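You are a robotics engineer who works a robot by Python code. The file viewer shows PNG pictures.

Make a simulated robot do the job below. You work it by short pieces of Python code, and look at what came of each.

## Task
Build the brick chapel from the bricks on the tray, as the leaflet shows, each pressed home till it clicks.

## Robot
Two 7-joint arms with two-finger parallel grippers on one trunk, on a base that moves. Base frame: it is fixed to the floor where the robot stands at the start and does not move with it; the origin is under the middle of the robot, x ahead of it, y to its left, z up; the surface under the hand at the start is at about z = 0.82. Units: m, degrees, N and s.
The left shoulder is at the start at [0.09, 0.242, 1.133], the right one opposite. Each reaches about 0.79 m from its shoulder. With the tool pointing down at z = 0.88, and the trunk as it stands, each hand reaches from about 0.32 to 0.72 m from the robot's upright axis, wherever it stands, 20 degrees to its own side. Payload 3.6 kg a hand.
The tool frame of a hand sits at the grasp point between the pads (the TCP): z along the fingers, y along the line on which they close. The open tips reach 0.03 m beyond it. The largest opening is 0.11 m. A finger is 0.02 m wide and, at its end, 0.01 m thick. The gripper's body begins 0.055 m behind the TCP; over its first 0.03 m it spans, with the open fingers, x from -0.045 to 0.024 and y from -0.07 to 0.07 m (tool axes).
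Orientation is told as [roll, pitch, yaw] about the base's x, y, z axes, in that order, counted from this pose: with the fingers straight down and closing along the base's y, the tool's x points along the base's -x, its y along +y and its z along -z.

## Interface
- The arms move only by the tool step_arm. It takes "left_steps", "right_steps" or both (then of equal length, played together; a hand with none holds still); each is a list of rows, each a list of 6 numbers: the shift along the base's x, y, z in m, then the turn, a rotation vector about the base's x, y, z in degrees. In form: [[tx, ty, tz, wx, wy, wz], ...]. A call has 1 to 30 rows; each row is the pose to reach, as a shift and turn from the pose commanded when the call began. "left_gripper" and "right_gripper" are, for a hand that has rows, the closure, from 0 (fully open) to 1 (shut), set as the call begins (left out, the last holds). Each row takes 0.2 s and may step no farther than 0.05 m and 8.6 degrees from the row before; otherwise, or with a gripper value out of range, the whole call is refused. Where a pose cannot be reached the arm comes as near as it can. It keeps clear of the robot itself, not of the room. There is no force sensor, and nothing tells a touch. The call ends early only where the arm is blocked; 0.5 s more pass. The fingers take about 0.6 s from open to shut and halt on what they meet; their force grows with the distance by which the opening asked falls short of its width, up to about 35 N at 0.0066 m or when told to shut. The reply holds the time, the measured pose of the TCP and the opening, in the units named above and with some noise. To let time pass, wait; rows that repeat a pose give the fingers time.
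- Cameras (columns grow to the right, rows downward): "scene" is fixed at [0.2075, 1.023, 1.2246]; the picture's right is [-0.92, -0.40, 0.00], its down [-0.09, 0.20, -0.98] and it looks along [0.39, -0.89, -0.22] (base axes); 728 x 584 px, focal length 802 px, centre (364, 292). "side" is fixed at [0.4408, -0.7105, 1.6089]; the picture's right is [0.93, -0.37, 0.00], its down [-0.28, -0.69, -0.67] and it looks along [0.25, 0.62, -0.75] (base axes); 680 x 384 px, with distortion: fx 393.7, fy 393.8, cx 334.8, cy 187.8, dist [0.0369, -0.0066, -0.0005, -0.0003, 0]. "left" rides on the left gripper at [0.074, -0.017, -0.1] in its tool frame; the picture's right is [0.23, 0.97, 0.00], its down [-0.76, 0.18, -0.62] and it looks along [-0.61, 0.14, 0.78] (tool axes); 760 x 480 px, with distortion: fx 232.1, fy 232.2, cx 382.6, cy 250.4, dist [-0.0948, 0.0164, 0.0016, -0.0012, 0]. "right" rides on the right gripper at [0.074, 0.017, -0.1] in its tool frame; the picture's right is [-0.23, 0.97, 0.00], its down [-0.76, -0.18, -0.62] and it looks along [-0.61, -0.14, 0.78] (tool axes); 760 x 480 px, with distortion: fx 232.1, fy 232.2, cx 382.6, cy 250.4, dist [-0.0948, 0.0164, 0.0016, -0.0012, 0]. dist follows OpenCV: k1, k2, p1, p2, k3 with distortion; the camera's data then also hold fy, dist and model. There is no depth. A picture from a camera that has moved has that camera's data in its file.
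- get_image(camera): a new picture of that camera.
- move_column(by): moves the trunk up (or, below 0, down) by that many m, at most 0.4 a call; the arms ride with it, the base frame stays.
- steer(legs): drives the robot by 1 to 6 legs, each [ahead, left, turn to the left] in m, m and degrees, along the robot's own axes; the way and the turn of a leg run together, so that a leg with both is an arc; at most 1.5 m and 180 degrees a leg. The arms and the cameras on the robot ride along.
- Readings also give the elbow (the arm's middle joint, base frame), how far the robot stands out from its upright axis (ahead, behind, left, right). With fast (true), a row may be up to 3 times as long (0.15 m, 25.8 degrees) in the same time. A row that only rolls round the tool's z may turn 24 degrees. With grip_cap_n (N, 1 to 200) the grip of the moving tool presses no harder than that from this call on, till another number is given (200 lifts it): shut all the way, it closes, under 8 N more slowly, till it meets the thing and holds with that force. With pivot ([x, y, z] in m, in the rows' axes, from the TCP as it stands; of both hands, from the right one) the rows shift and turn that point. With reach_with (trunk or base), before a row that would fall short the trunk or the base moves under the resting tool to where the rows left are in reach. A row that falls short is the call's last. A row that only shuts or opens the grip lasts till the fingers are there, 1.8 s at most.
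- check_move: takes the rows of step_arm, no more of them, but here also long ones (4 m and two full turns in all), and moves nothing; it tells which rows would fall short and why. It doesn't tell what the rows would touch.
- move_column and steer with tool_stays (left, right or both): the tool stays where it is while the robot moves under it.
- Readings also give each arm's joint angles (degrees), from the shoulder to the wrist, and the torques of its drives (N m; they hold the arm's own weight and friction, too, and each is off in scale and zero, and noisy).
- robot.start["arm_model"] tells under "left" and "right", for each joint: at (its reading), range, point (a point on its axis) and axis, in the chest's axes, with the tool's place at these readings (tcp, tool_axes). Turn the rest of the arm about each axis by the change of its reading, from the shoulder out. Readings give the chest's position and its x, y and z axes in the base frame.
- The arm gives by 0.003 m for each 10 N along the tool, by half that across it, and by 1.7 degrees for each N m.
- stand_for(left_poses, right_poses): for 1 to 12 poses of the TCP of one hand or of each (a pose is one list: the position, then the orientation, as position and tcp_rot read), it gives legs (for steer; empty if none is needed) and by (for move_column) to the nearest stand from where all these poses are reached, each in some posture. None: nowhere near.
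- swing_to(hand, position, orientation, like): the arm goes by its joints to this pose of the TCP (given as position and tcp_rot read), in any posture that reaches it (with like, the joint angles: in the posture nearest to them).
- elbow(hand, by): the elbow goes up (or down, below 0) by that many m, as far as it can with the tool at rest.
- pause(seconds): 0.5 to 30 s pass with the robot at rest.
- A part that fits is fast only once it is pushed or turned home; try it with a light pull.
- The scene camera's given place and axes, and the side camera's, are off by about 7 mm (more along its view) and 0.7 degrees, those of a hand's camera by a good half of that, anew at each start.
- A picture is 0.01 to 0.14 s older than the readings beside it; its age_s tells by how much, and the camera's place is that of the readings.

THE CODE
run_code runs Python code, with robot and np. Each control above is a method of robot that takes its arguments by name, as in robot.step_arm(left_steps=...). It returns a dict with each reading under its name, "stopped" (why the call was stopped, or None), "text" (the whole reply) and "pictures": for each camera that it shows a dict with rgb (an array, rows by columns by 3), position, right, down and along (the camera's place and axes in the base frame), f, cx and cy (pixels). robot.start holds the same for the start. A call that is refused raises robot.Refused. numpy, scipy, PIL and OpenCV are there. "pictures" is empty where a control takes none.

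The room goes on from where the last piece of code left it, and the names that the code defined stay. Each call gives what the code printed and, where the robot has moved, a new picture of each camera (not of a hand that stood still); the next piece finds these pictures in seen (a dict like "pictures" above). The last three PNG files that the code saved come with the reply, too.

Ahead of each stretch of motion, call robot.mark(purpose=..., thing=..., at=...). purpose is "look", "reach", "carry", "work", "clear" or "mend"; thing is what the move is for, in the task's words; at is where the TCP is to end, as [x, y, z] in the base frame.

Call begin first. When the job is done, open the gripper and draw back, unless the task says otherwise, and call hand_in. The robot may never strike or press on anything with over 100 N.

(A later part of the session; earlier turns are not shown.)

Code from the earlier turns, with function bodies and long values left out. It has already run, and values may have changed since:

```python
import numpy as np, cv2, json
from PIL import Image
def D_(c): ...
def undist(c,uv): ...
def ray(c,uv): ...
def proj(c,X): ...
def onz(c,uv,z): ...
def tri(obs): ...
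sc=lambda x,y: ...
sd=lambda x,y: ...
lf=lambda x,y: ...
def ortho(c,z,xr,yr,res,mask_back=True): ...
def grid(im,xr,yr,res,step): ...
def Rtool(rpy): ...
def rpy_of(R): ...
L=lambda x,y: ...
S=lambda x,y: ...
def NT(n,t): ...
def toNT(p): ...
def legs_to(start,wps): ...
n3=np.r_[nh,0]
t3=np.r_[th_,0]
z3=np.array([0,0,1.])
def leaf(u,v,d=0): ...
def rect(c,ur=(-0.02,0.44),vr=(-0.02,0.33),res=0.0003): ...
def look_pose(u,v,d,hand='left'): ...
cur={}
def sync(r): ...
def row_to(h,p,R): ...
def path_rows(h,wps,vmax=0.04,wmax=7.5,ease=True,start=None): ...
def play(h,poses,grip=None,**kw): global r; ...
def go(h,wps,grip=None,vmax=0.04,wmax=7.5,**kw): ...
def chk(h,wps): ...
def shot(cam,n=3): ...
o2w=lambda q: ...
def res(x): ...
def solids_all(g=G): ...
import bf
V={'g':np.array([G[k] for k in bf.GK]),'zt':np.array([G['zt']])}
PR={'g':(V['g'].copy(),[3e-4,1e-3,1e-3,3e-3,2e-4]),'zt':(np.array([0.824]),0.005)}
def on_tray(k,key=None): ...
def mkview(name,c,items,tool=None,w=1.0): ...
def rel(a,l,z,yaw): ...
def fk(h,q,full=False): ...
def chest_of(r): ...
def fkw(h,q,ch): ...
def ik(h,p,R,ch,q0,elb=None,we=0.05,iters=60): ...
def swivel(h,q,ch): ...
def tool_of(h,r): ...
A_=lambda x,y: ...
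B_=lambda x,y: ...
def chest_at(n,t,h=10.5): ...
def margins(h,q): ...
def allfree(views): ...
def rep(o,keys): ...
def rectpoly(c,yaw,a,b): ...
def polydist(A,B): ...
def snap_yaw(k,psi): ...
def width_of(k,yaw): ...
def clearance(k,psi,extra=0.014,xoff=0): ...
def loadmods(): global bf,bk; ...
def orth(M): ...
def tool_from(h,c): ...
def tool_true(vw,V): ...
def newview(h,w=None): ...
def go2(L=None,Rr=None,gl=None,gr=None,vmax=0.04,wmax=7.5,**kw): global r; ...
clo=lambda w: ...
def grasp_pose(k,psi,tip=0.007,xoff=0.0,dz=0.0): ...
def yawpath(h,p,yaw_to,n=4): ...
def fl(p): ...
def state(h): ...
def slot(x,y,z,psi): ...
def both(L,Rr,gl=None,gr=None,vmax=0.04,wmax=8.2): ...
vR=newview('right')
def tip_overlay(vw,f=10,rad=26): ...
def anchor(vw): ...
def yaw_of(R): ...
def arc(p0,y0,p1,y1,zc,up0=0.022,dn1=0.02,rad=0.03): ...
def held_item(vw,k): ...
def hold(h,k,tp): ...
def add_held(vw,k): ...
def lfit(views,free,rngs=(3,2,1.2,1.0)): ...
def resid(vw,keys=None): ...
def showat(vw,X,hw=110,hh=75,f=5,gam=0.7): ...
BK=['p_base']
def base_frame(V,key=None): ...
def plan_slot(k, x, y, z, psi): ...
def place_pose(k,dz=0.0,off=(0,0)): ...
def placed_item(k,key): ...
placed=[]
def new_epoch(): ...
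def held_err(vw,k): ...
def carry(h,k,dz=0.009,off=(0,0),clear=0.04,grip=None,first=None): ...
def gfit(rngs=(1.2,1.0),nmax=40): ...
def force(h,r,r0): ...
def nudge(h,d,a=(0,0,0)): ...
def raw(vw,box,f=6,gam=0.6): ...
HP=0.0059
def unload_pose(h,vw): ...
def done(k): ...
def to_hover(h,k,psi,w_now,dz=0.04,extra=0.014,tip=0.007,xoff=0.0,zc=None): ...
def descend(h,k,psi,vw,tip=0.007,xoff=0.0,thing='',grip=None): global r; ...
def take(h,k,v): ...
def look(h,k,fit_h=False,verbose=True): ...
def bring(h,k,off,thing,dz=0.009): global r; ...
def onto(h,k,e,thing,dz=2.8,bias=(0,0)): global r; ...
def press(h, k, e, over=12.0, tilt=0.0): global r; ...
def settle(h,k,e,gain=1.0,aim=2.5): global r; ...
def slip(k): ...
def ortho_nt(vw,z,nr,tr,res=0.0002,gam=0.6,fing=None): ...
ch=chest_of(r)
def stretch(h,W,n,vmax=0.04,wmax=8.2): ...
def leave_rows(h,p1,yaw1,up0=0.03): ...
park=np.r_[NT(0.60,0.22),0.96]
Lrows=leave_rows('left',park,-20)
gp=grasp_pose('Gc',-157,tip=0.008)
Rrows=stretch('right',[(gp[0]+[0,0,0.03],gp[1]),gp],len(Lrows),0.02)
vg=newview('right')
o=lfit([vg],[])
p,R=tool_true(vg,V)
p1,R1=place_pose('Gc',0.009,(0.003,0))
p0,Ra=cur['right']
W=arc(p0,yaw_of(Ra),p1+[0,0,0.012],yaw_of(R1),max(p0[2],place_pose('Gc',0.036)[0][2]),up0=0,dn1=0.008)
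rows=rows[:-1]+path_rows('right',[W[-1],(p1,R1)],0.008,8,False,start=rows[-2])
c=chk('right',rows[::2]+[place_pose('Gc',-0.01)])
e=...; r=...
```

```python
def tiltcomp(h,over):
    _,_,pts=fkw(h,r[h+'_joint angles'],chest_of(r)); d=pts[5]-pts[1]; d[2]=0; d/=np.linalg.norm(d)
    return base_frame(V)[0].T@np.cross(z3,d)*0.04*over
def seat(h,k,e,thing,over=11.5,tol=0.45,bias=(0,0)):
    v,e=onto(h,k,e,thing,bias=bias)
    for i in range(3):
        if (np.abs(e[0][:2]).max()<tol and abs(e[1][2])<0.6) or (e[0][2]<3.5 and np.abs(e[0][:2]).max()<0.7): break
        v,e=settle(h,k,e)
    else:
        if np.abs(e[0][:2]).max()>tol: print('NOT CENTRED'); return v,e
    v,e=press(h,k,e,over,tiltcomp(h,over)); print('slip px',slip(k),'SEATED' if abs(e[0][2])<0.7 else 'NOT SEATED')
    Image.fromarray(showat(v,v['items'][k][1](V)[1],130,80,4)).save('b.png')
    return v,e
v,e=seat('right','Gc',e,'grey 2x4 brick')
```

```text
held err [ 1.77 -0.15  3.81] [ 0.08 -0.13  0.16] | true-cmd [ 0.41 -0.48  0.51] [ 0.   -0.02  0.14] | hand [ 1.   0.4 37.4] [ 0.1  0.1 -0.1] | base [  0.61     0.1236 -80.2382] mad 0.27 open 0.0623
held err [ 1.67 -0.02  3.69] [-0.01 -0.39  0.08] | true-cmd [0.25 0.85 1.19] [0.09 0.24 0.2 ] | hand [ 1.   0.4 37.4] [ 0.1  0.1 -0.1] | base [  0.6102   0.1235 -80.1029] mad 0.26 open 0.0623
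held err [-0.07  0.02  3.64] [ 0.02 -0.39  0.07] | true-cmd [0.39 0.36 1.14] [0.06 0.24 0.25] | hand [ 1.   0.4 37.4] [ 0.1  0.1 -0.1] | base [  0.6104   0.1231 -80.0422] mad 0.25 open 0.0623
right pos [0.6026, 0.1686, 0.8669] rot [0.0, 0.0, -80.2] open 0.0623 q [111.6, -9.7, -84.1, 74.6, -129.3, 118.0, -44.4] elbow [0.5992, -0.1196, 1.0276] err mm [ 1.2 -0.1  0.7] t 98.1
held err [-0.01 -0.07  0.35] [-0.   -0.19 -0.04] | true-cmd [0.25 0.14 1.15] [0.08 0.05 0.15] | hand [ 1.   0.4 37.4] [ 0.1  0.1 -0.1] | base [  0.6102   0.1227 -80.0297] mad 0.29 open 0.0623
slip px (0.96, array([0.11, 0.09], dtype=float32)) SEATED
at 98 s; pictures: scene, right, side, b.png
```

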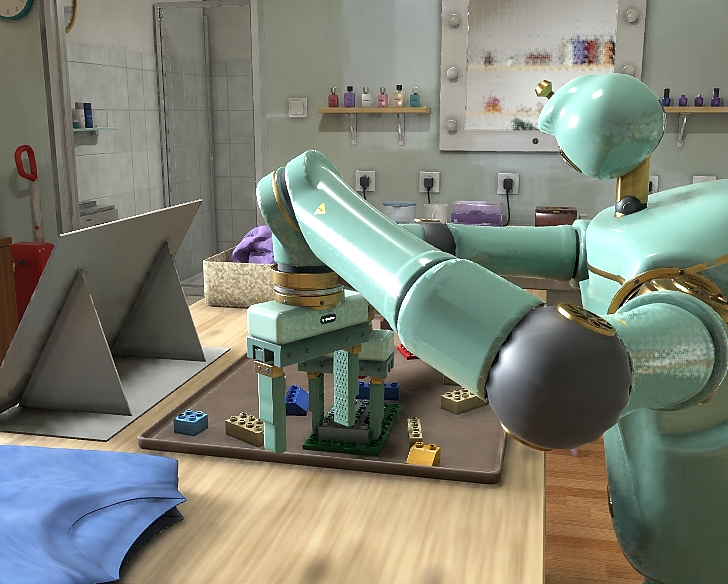

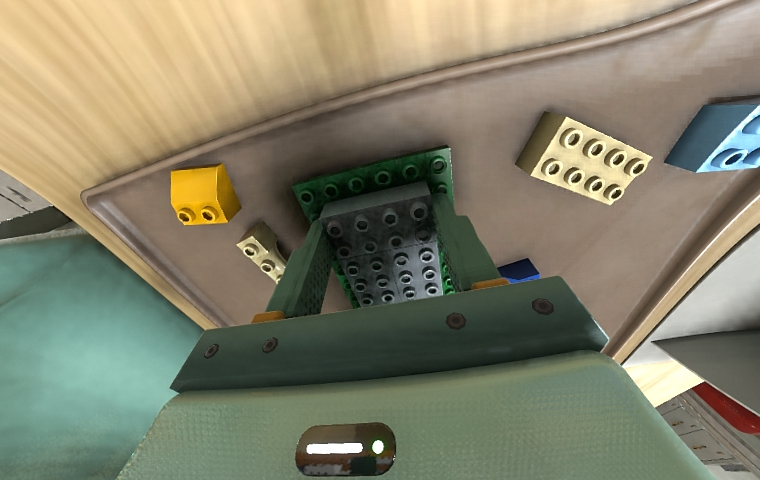

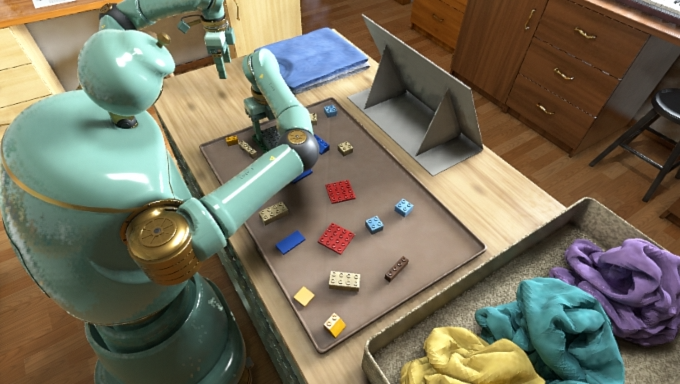

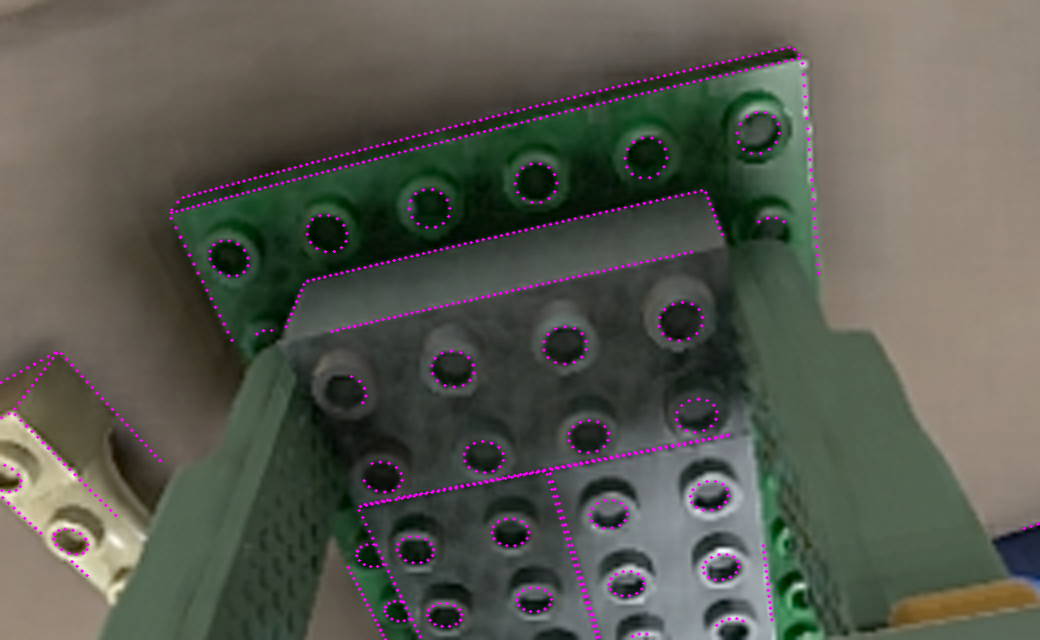

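```python
def next_hover(h,k,psi,wopen,thing,tip=0.007,xoff=0.0,dz=0.04,wrel=None,zc=None):
    global r
    gp=grasp_pose(k,psi,tip,xoff,dz); p0,Ra=cur[h]
    zc=max(zc or 0,p0[2]+0.035,gp[0][2])
    rows=[cur[h]]+path_rows(h,arc(p0,yaw_of(Ra),gp[0],yaw_of(gp[1]),zc,dn1=0.0),0.042,8.2)
    c=chk(h,rows[1::2][:27]+[gp,grasp_pose(k,psi,tip,xoff)])
    if 'short' in c: print(c); raise SystemExit
    robot.mark(purpose='reach',thing=thing,at=fl(grasp_pose(k,psi,tip,xoff)[0]))
    if wrel is None: r=play(h,rows,grip=clo(wopen))
    else:
        r=play(h,rows[:4],grip=clo(wrel)); r=play(h,rows[4:],grip=clo(wopen))
    state(h); return hover_look(h,k)
def hover_look(h,k):
    old=V['p_'+k].copy(); PR['p_'+k]=(old,[0.002,0.002,2.0])
    v=newview(h); o=lfit([v],['p_'+k,BK[0]]); PR.pop('p_'+k)
    print('hover fit',round(o['mad'],2),resid(v,[k]),'moved',np.round((V['p_'+k]-old)*[1000,1000,1],2),'view',np.round(V[v['id']]*1000,1))
    Image.fromarray(showat(v,np.r_[V['p_'+k][:2],0.83],150,100,3)).save('c.png')
    return v
done('Gc')
va=next_hover('right','brown',-77,0.078,'brown 1x4 brick',xoff=-0.004)
o=gfit(); print(o['n'],o['mad']); rep(o,['g','zt','cam_left','cam_right','int_left','int_right'])
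```

```text
right pos [0.7362, -0.3595, 0.9024] rot [0.0, 0.0, -65.8] open 0.0787 q [125.8, 70.9, -95.9, 97.9, -125.5, 122.1, -118.3] elbow [0.4942, -0.5132, 1.0457] err mm [-1.9  1.8  1.7] t 102.0
hover fit 0.19 {'brown': (153, 0.12)} moved [-0.1  0.2 -0.1] view [-1.7 -0.   0.6  1.  -0.2  0.8]
24180 0.20791615666912439
g [15.99 18.88  5.93  6.81  0.54  4.12  2.94] +- [0.01 0.03 0.03 0.04 0.02 0.03 0.01]
zt [823.38] +- [0.32]
cam_left [ 0.6  -0.48 -5.22  0.86 -0.58 -4.13] +- [0.25 0.29 0.33 0.88 0.6  0.66]
cam_right [ 1.56 -3.58  4.15 -0.83 -3.48  7.12] +- [0.31 0.3  0.34 1.14 0.72 0.71]
int_left [-0.6618 -0.2678  0.    ] +- [0.121  0.2202 0.0006]
int_right [-0.6291 -0.5546  0.0003] +- [0.1895 0.2925 0.0007]
at 102 s; pictures: scene, right, side, c.png
```

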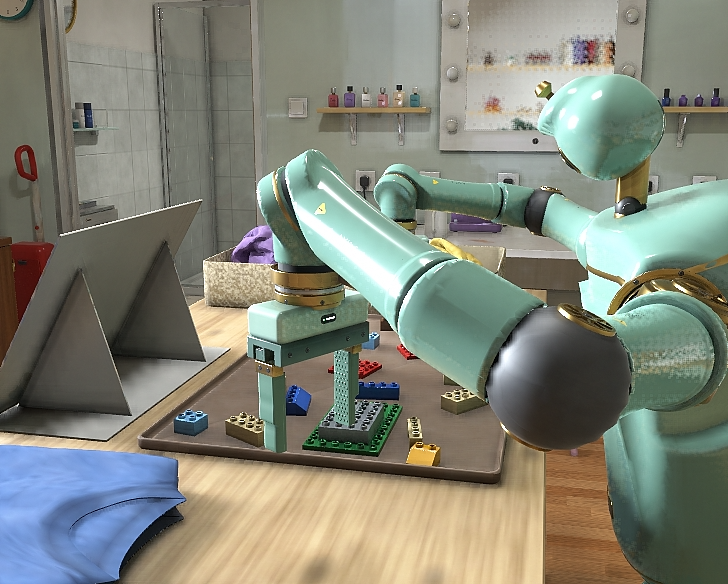

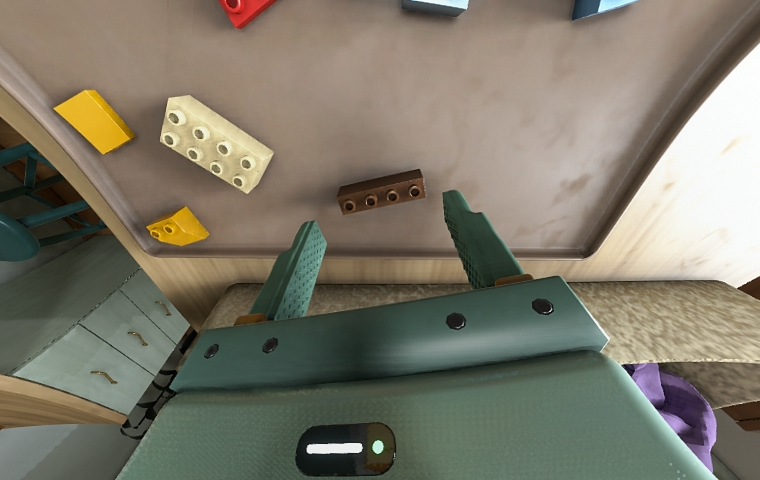

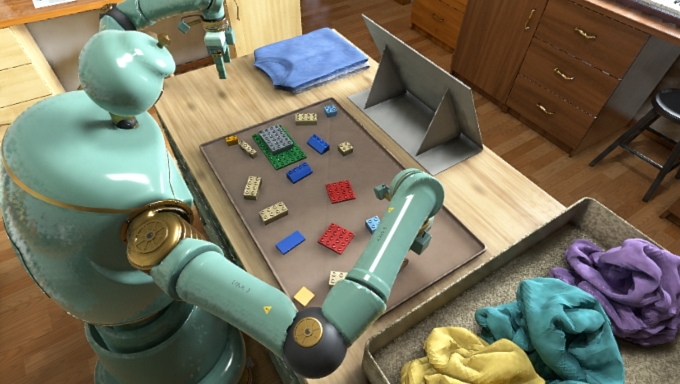

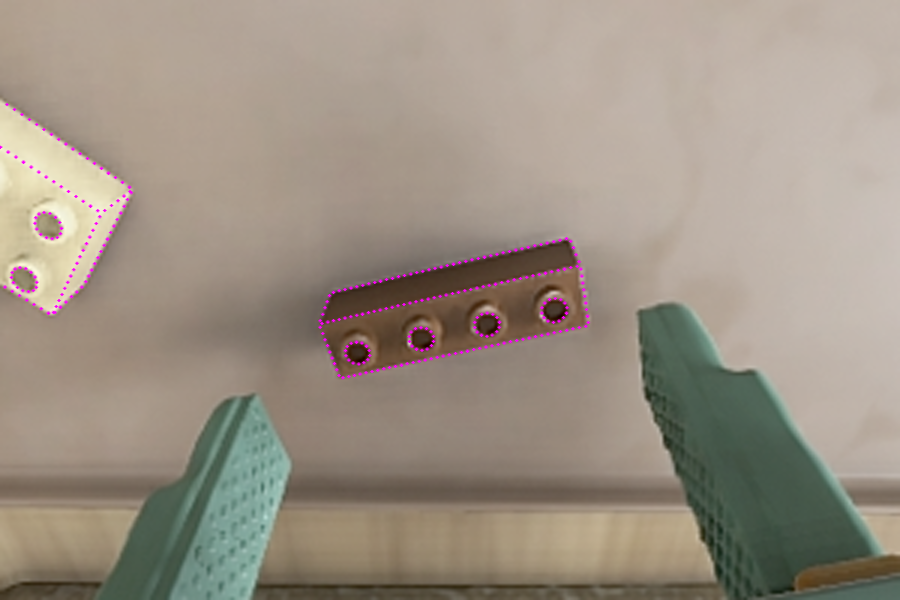

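```python
vg=descend('right','brown',-77,va,xoff=-0.004,thing='brown 1x4 brick')
take('right','brown',vg); plan_slot('brown',-0.040,0,HP,-90); print(V['h_brown'])
vh=bring('right','brown',(-0.0025,0),'brown 1x4 brick')
```

```text
at grasp: true-cmd [ 2.15 -0.54  0.18] [-0.17 -0.04 -0.24] mad 0.2 {'brown': (179, 0.15)}
[0.0054 0.     0.0372 0.     0.     0.    ]
right pos [0.6211, 0.0747, 0.8748] rot [0.2, -0.1, -80.0] open 0.0629 q [112.2, 8.4, -83.4, 94.9, -127.6, 119.4, -43.0] elbow [0.6272, -0.211, 1.0292] err mm [ 2.6 -0.8 -0.7] t 107.8
held err [-5.45 -0.85  8.83] [-0.26 -0.27  0.12] | true-cmd [ 1.48 -1.68 -0.29] [ 0.25 -0.22  0.08] | hand [ 5.1 -0.1 37. ] [-0.   0.5 -0.1] | base [  0.6105   0.1233 -80.0051] mad 0.25 open 0.0629
{'base': (297, 0.18), 'Gb': (203, 0.24), 'Ga': (200, 0.17), 'Gc': (122, 0.18), 'brown': (143, 0.12)}
at 108 s; pictures: scene, right, side, a.png
```

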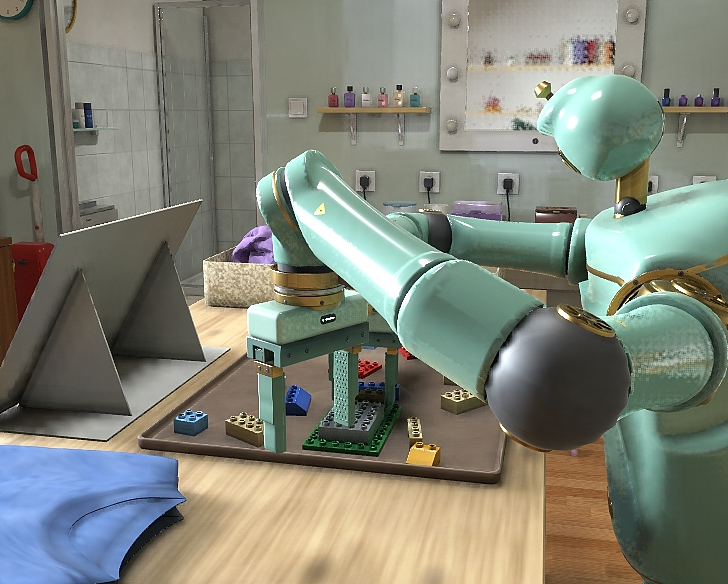

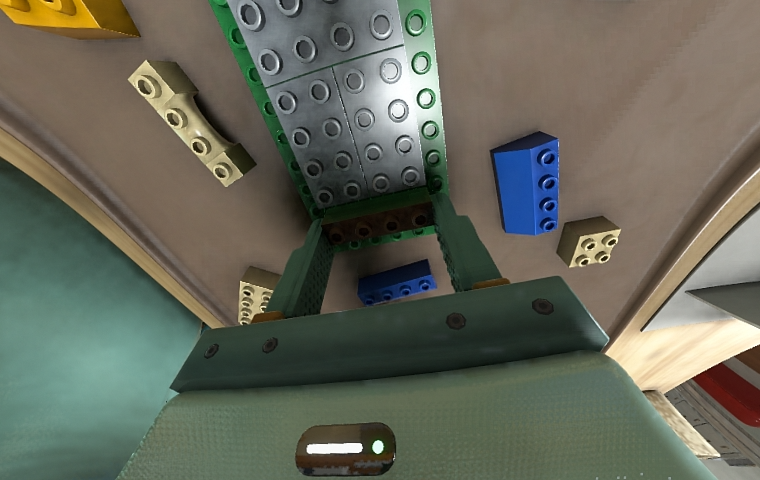

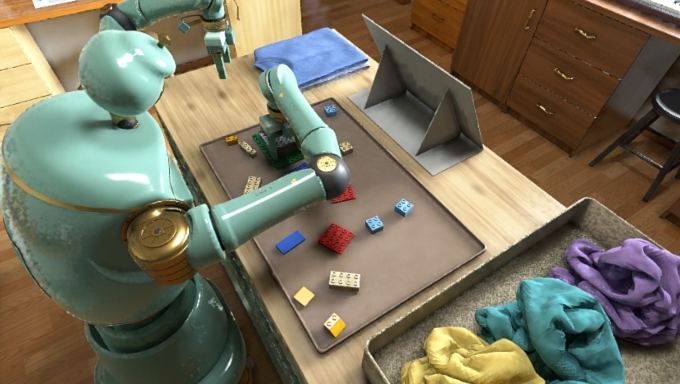

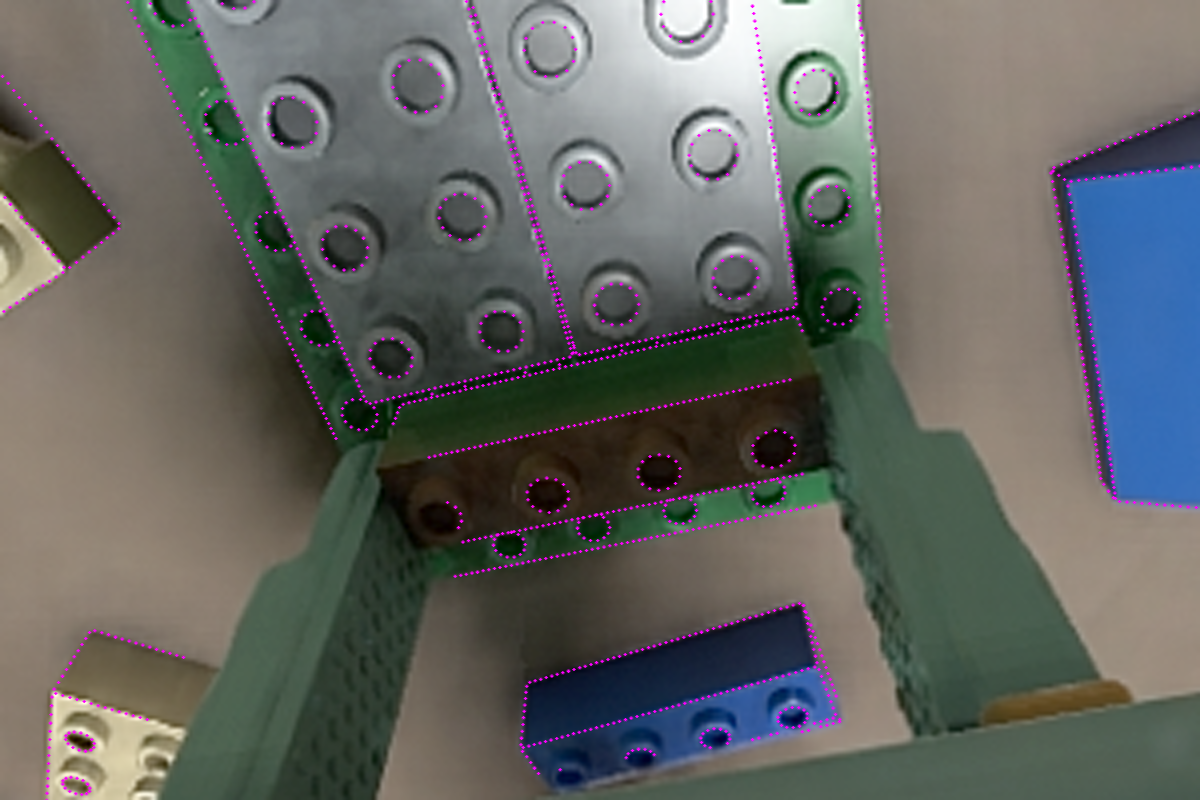

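```python
def check_seats(vs,ks=None):
    ks=ks or list(placed); V2=dict(V); PR2=dict(PR); vs2=[]
    for vw in vs:
        v2=dict(vw); v2['items']=dict(vw['items']); vs2.append(v2)
        for k in ks:
            if k not in v2['items']: continue
            kind,fn,keys=v2['items'][k]
            def mk(fn,k):
                def f(V):
                    R,p=fn(V); x=V['d_'+k]; return R@cv2.Rodrigues(np.array([x[1],x[2],0]))[0],p+[0,0,x[0]]
                return f
            v2['items'][k]=(kind,mk(fn,k),keys+['d_'+k]); V2['d_'+k]=np.zeros(3); PR2['d_'+k]=(np.zeros(3),[0.003,0.03,0.03])
    fr=['d_'+k for k in ks if 'd_'+k in V2]
    bkeys=[vw['items']['base'][2][0] for vw in vs]
    o=bf.fit(vs2,V2,list(dict.fromkeys(fr+[v['id'] for v in vs if v['id'] in V]+bkeys)),PR2,(2.5,2,1.2,1.0))
    for k in ks:
        if 'd_'+k in V2 and o['sd']['d_'+k][0]<0.001: print('  ',k,'dz %.2f +- %.2f'%(V2['d_'+k][0]*1000,o['sd']['d_'+k][0]*1000),'tilt',np.round(np.degrees(V2['d_'+k][1:]),1))
check_seats([vh])
v,e=seat('right','brown',held_err(vh,'brown'),'brown 1x4 brick',over=9,bias=(-0.2,0))
```

```text
Gb dz 0.20 +- 0.19 tilt [0.1 0.1]
   Ga dz 0.28 +- 0.15 tilt [-0.1 -0.2]
   Gc dz 0.07 +- 0.17 tilt [-0.3 -0.2]
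held err [-0.42  0.18  2.68] [-0.27 -0.32 -0.04] | true-cmd [ 1.69 -2.16 -0.42] [ 0.26 -0.17  0.23] | hand [ 5.1 -0.1 37. ] [-0.   0.5 -0.1] | base [  0.6107   0.1231 -79.8181] mad 0.26 open 0.0629
right pos [0.6177, 0.0788, 0.8647] rot [-0.1, -0.1, -80.1] open 0.0629 q [111.4, 7.5, -84.1, 94.1, -127.8, 118.4, -42.3] elbow [0.6265, -0.21, 1.0249] err mm [ 0.9 -1.7 -0.8] t 109.8
held err [-0.39  0.17 -0.47] [-0.02 -0.28 -0.04] | true-cmd [ 1.92 -1.81  0.33] [ 0.01 -0.21  0.19] | hand [ 5.1 -0.1 37. ] [-0.   0.5 -0.1] | base [  0.6108   0.1233 -79.8511] mad 0.27 open 0.0629
slip px (0.57, array([-0.25, -0.39], dtype=float32)) SEATED
at 110 s; pictures: scene, right, side, b.png
```

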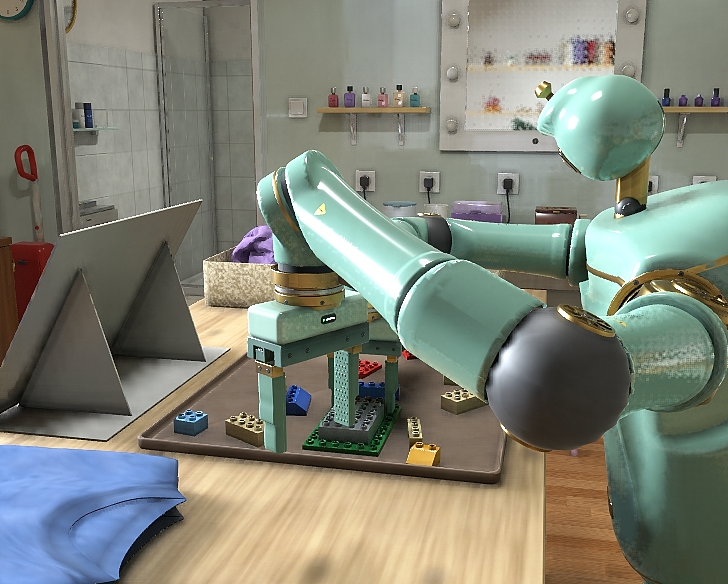

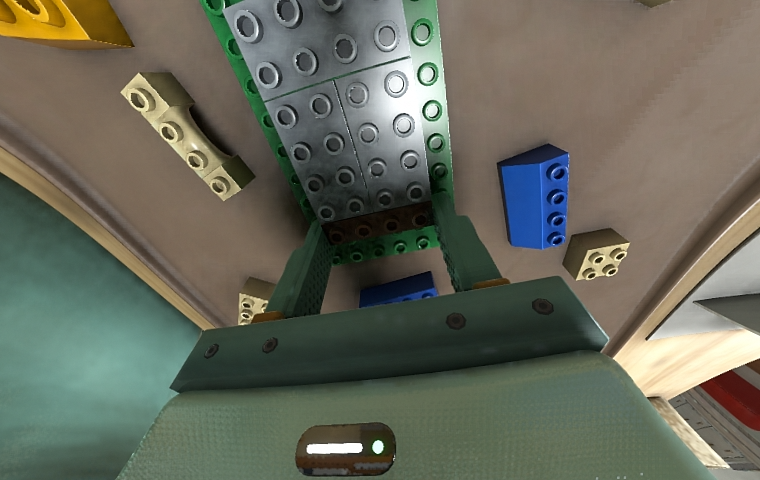

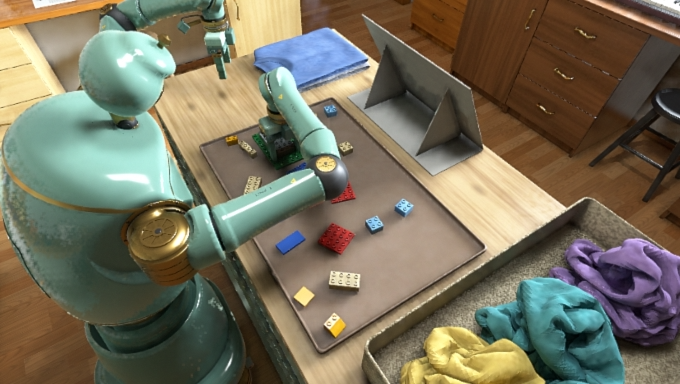

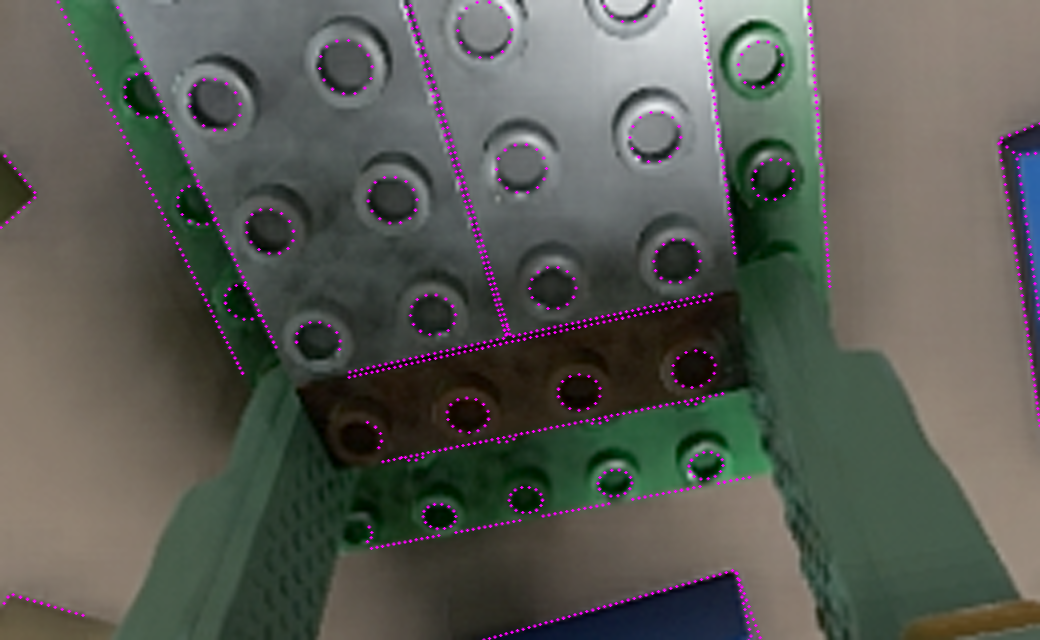

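```python
done('brown')
va=next_hover('right','arch',12,0.070,'tan arch',xoff=-0.0035)
print(clearance('arch',12,0.006,-0.0035))
Image.fromarray(ortho_nt(va,V['zt'][0]+0.019,(0.49,0.58),(-0.02,0.125),0.00015,fing=(grasp_pose('arch',12,xoff=-0.0035),0.070))).save('a.png')
check_seats([va])
```

```text
right pos [0.5294, 0.1329, 0.8991] rot [0.0, 0.0, 22.7] open 0.0699 q [122.5, -4.5, -87.6, 94.9, -112.6, 109.8, -127.5] elbow [0.6036, -0.1485, 1.0793] err mm [ 1.7 -3.4 -1.3] t 113.7
hover fit 0.23 {'arch': (121, 0.16)} moved [ 0.03  0.03 -0.07] view [ 0.3 -0.9 -0.5 -0.3  0.7  1.5]
(np.float64(12.1), 0.064, [(np.float64(0.0124), 'base'), (-1, 'Ya')])
   Gb dz -0.36 +- 0.71 tilt [-0.2  1.1]
   Ga dz 0.24 +- 0.23 tilt [0.1 0.7]
   Gc dz -0.27 +- 0.66 tilt [-1.3  0.3]
at 114 s; pictures: scene, right, side, c.png, a.png
```

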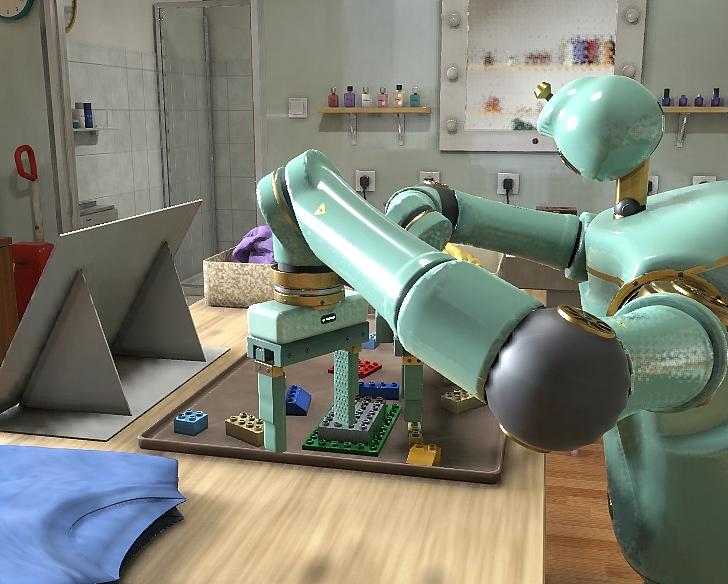

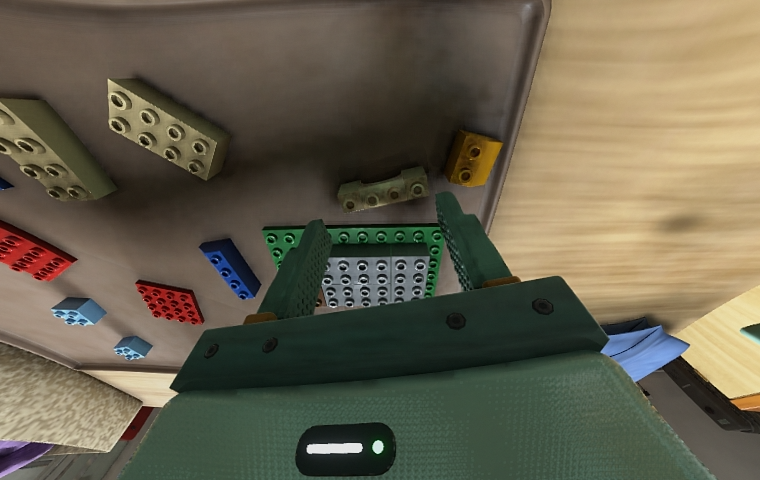

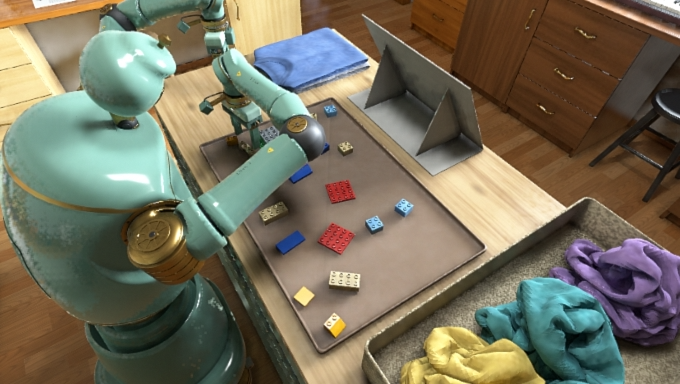

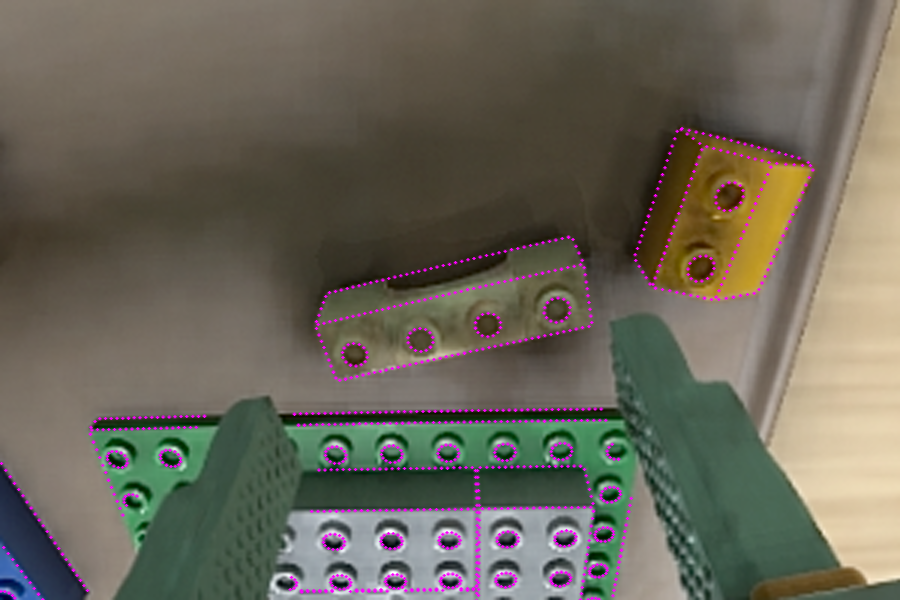

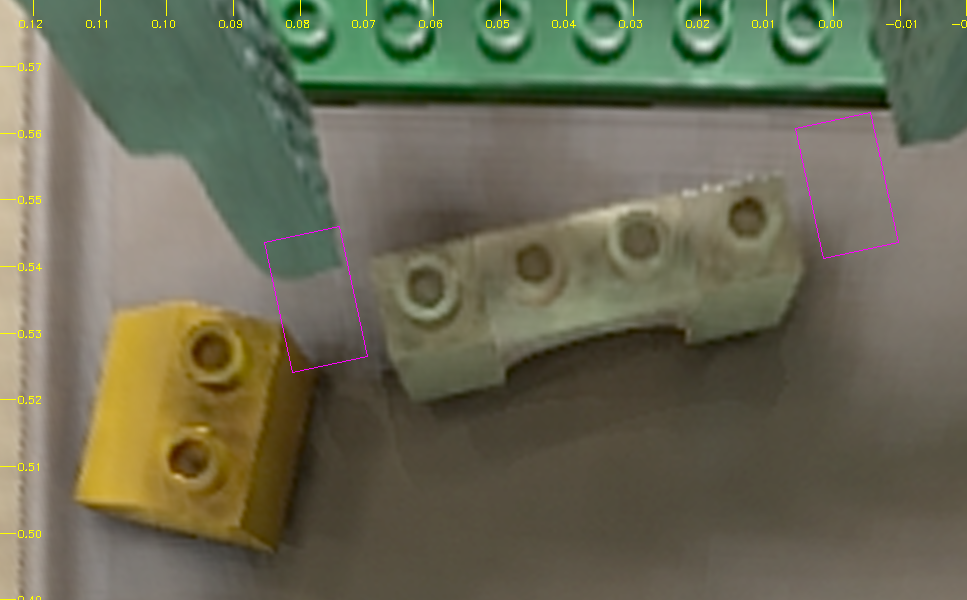

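```python
cur['right']=tool_true(va,V); gp=grasp_pose('arch',12,xoff=-0.0035); gp=(gp[0]+gp[1]@[0,-0.0015,0],gp[1])
g0=(gp[0]+gp[1]@[-0.0085,0,0],gp[1])
robot.mark(purpose='reach',thing='tan arch',at=fl(gp[0]))
r=go('right',[(g0[0]+[0,0,0.024],gp[1]),g0],vmax=0.02)
v=newview('right'); o=lfit([v],[]); p,R=tool_true(v,V); print(np.round((p-cur['right'][0])@R*1000,2),o['mad'],resid(v,['arch','Ya']))
cur['right']=(p,R)
r=play('right',[(p+R@[0,(gp[0]-p)@R[:,1],0]+R@[0.003,0,0],gp[1]),gp])
vg=newview('right'); o=lfit([vg],[]); p,R=tool_true(vg,V); print(np.round((p-cur['right'][0])@R*1000,2),o['mad'],resid(vg,['arch','Ya']))
print('arch in tool',(np.r_[V['p_arch'][:2],V['zt'][0]]-p)@R)
Image.fromarray(showat(vg,np.r_[V['p_arch'][:2],0.83],150,80,4)).save('a.png')
```

```text
[ 1.91 -0.17 -1.18] 0.24151176766798152 {'arch': (136, 0.25), 'Ya': (145, 0.11)}
[-1.56  0.91 -0.  ] 0.23414335719778404 {'arch': (135, 0.26), 'Ya': (127, 0.12)}
arch in tool [0.0049 0.0006 0.037 ]
at 116 s; pictures: scene, right, side, a.png
```

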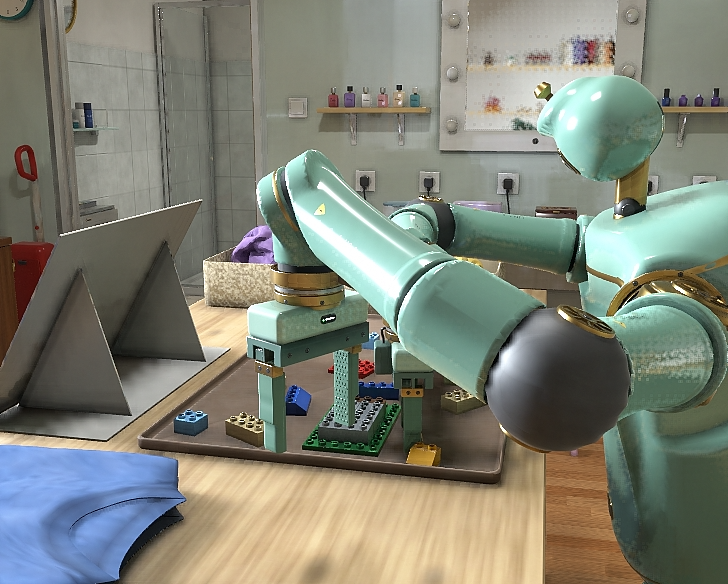

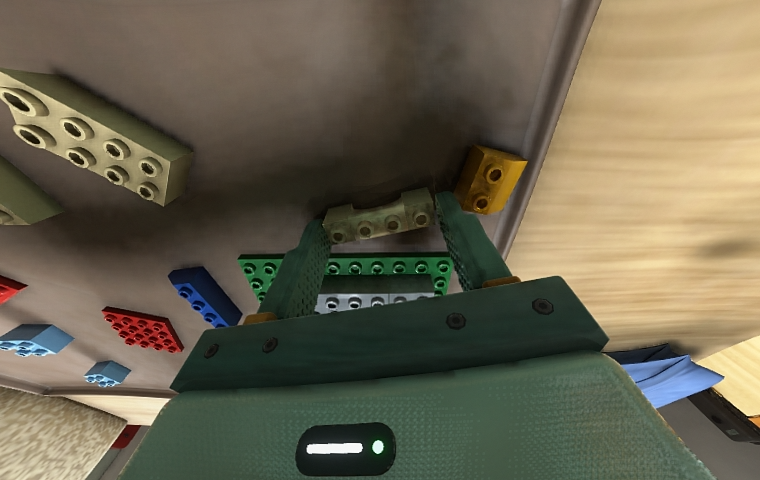

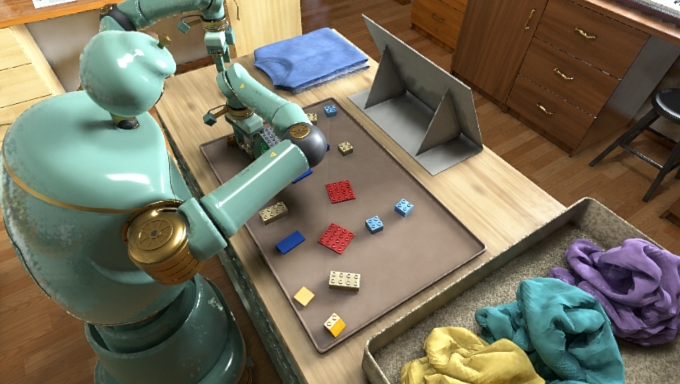

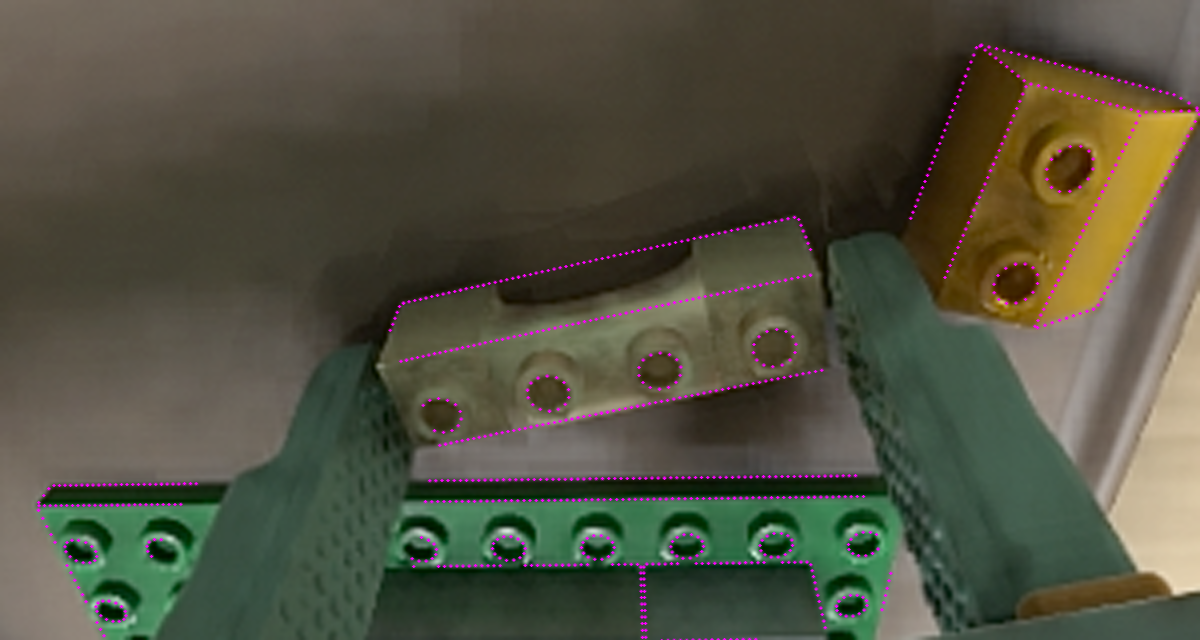

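```python
take('right','arch',vg); plan_slot('arch',-0.056,0,HP,-90)
vh=bring('right','arch',(-0.0015,0),'tan arch')
check_seats([vh])
```

```text
right pos [0.6224, 0.0632, 0.8751] rot [0.0, 0.0, -80.0] open 0.0624 q [111.9, 10.3, -83.1, 96.6, -127.8, 119.9, -43.3] elbow [0.6276, -0.222, 1.028] err mm [ 0.4  0.9 -0.2] t 119.9
held err [-0.81  0.28  8.86] [-0.06  0.69 -0.1 ] | true-cmd [-0.63  0.86 -0.21] [ 0.07 -0.29 -0.01] | hand [ 4.8 -0.  36.9] [ 0.  -0.4  0. ] | base [  0.6109   0.1237 -79.871 ] mad 0.25 open 0.0624
{'base': (226, 0.17), 'Gb': (207, 0.2), 'Ga': (202, 0.14), 'Gc': (81, 0.12), 'brown': (125, 0.39), 'arch': (91, 0.32)}
   Gb dz -0.05 +- 0.22 tilt [-0.4 -0.1]
   Ga dz 0.24 +- 0.18 tilt [-0.  -0.2]
   Gc dz 0.12 +- 0.27 tilt [-0.2 -0. ]
   brown dz 1.47 +- 0.35 tilt [ 2.8 -0. ]
at 120 s; pictures: scene, right, side, a.png
```

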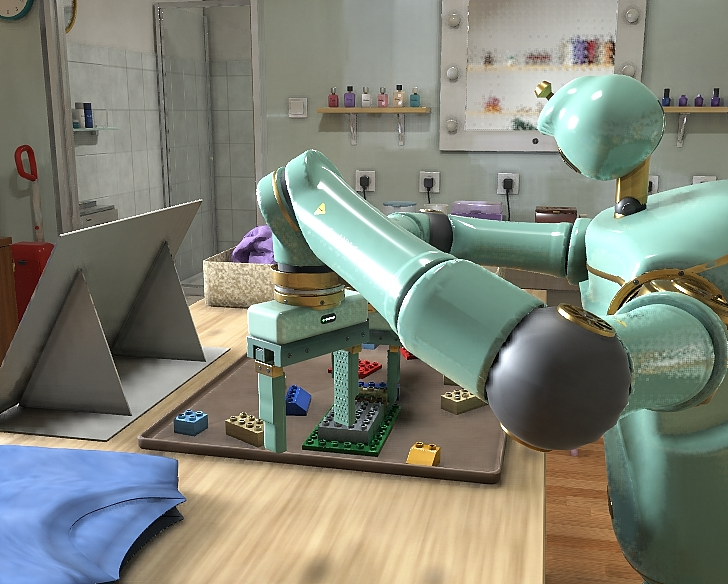

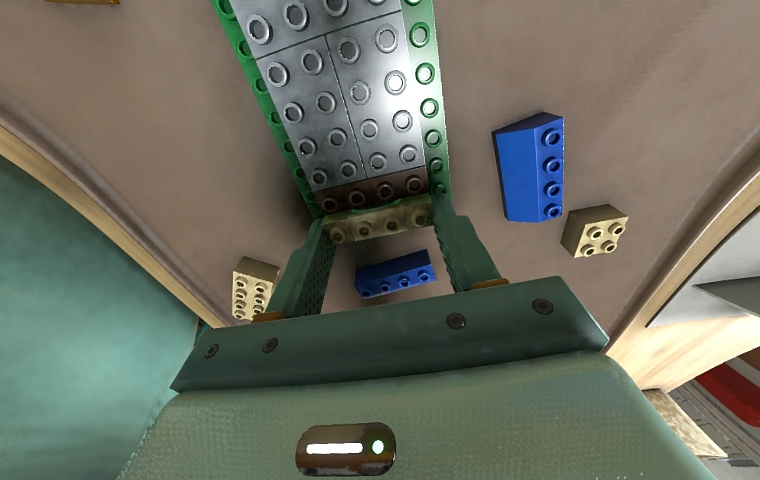

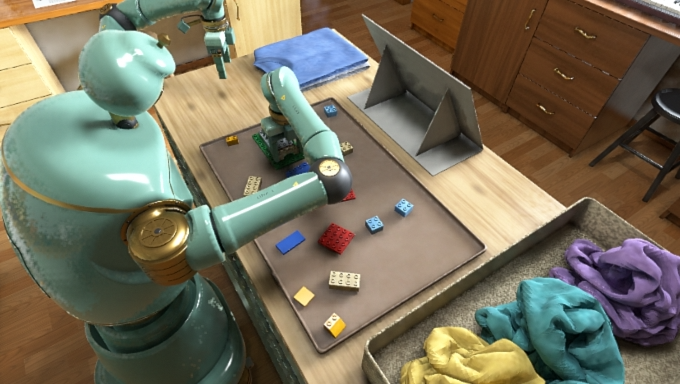

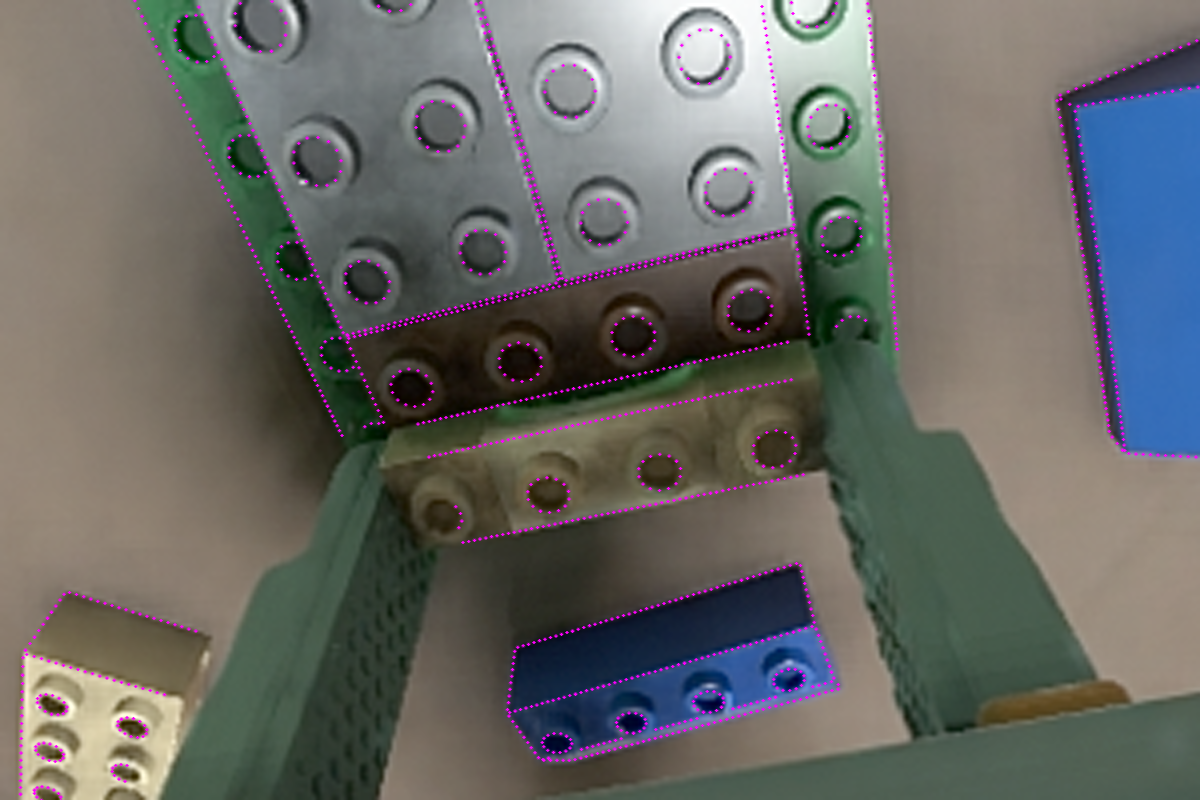

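```python
def check_seats(vs,ks=None,tsd=0.004):
    ks=ks or list(placed); V2=dict(V); PR2=dict(PR); vs2=[]
    for vw in vs:
        v2=dict(vw); v2['items']=dict(vw['items']); vs2.append(v2)
        for k in ks:
            if k not in v2['items']: continue
            kind,fn,keys=v2['items'][k]
            def mk(fn,k):
                def f(V):
                    R,p=fn(V); x=V['d_'+k]; return R@cv2.Rodrigues(np.array([x[1],x[2],0]))[0],p+[0,0,x[0]]
                return f
            v2['items'][k]=(kind,mk(fn,k),keys+['d_'+k]); V2['d_'+k]=np.zeros(3); PR2['d_'+k]=(np.zeros(3),[0.003,tsd,tsd*3])
    fr=['d_'+k for k in ks if 'd_'+k in V2]
    bkeys=[vw['items']['base'][2][0] for vw in vs]
    o=bf.fit(vs2,V2,list(dict.fromkeys(fr+[v['id'] for v in vs if v['id'] in V]+bkeys)),PR2,(2.5,2,1.2,1.0))
    print('  seats:',', '.join('%s %.2f(%.2f)'%(k,V2['d_'+k][0]*1000,o['sd']['d_'+k][0]*1000) for k in ks if 'd_'+k in V2 and o['sd']['d_'+k][0]<0.0006))
check_seats([vh]); check_seats([vh,va,vg])
Image.fromarray(raw(vh,(290,140,450,250),8,0.7)).save('a.png')
```

```text
seats: Gb -0.06(0.17), Ga 0.21(0.15), Gc 0.23(0.24), brown -1.32(0.29)
  seats: Gb -0.07(0.14), Ga 0.37(0.08), Gc 0.27(0.15), brown -1.15(0.28)
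at 120 s; pictures: a.png
```

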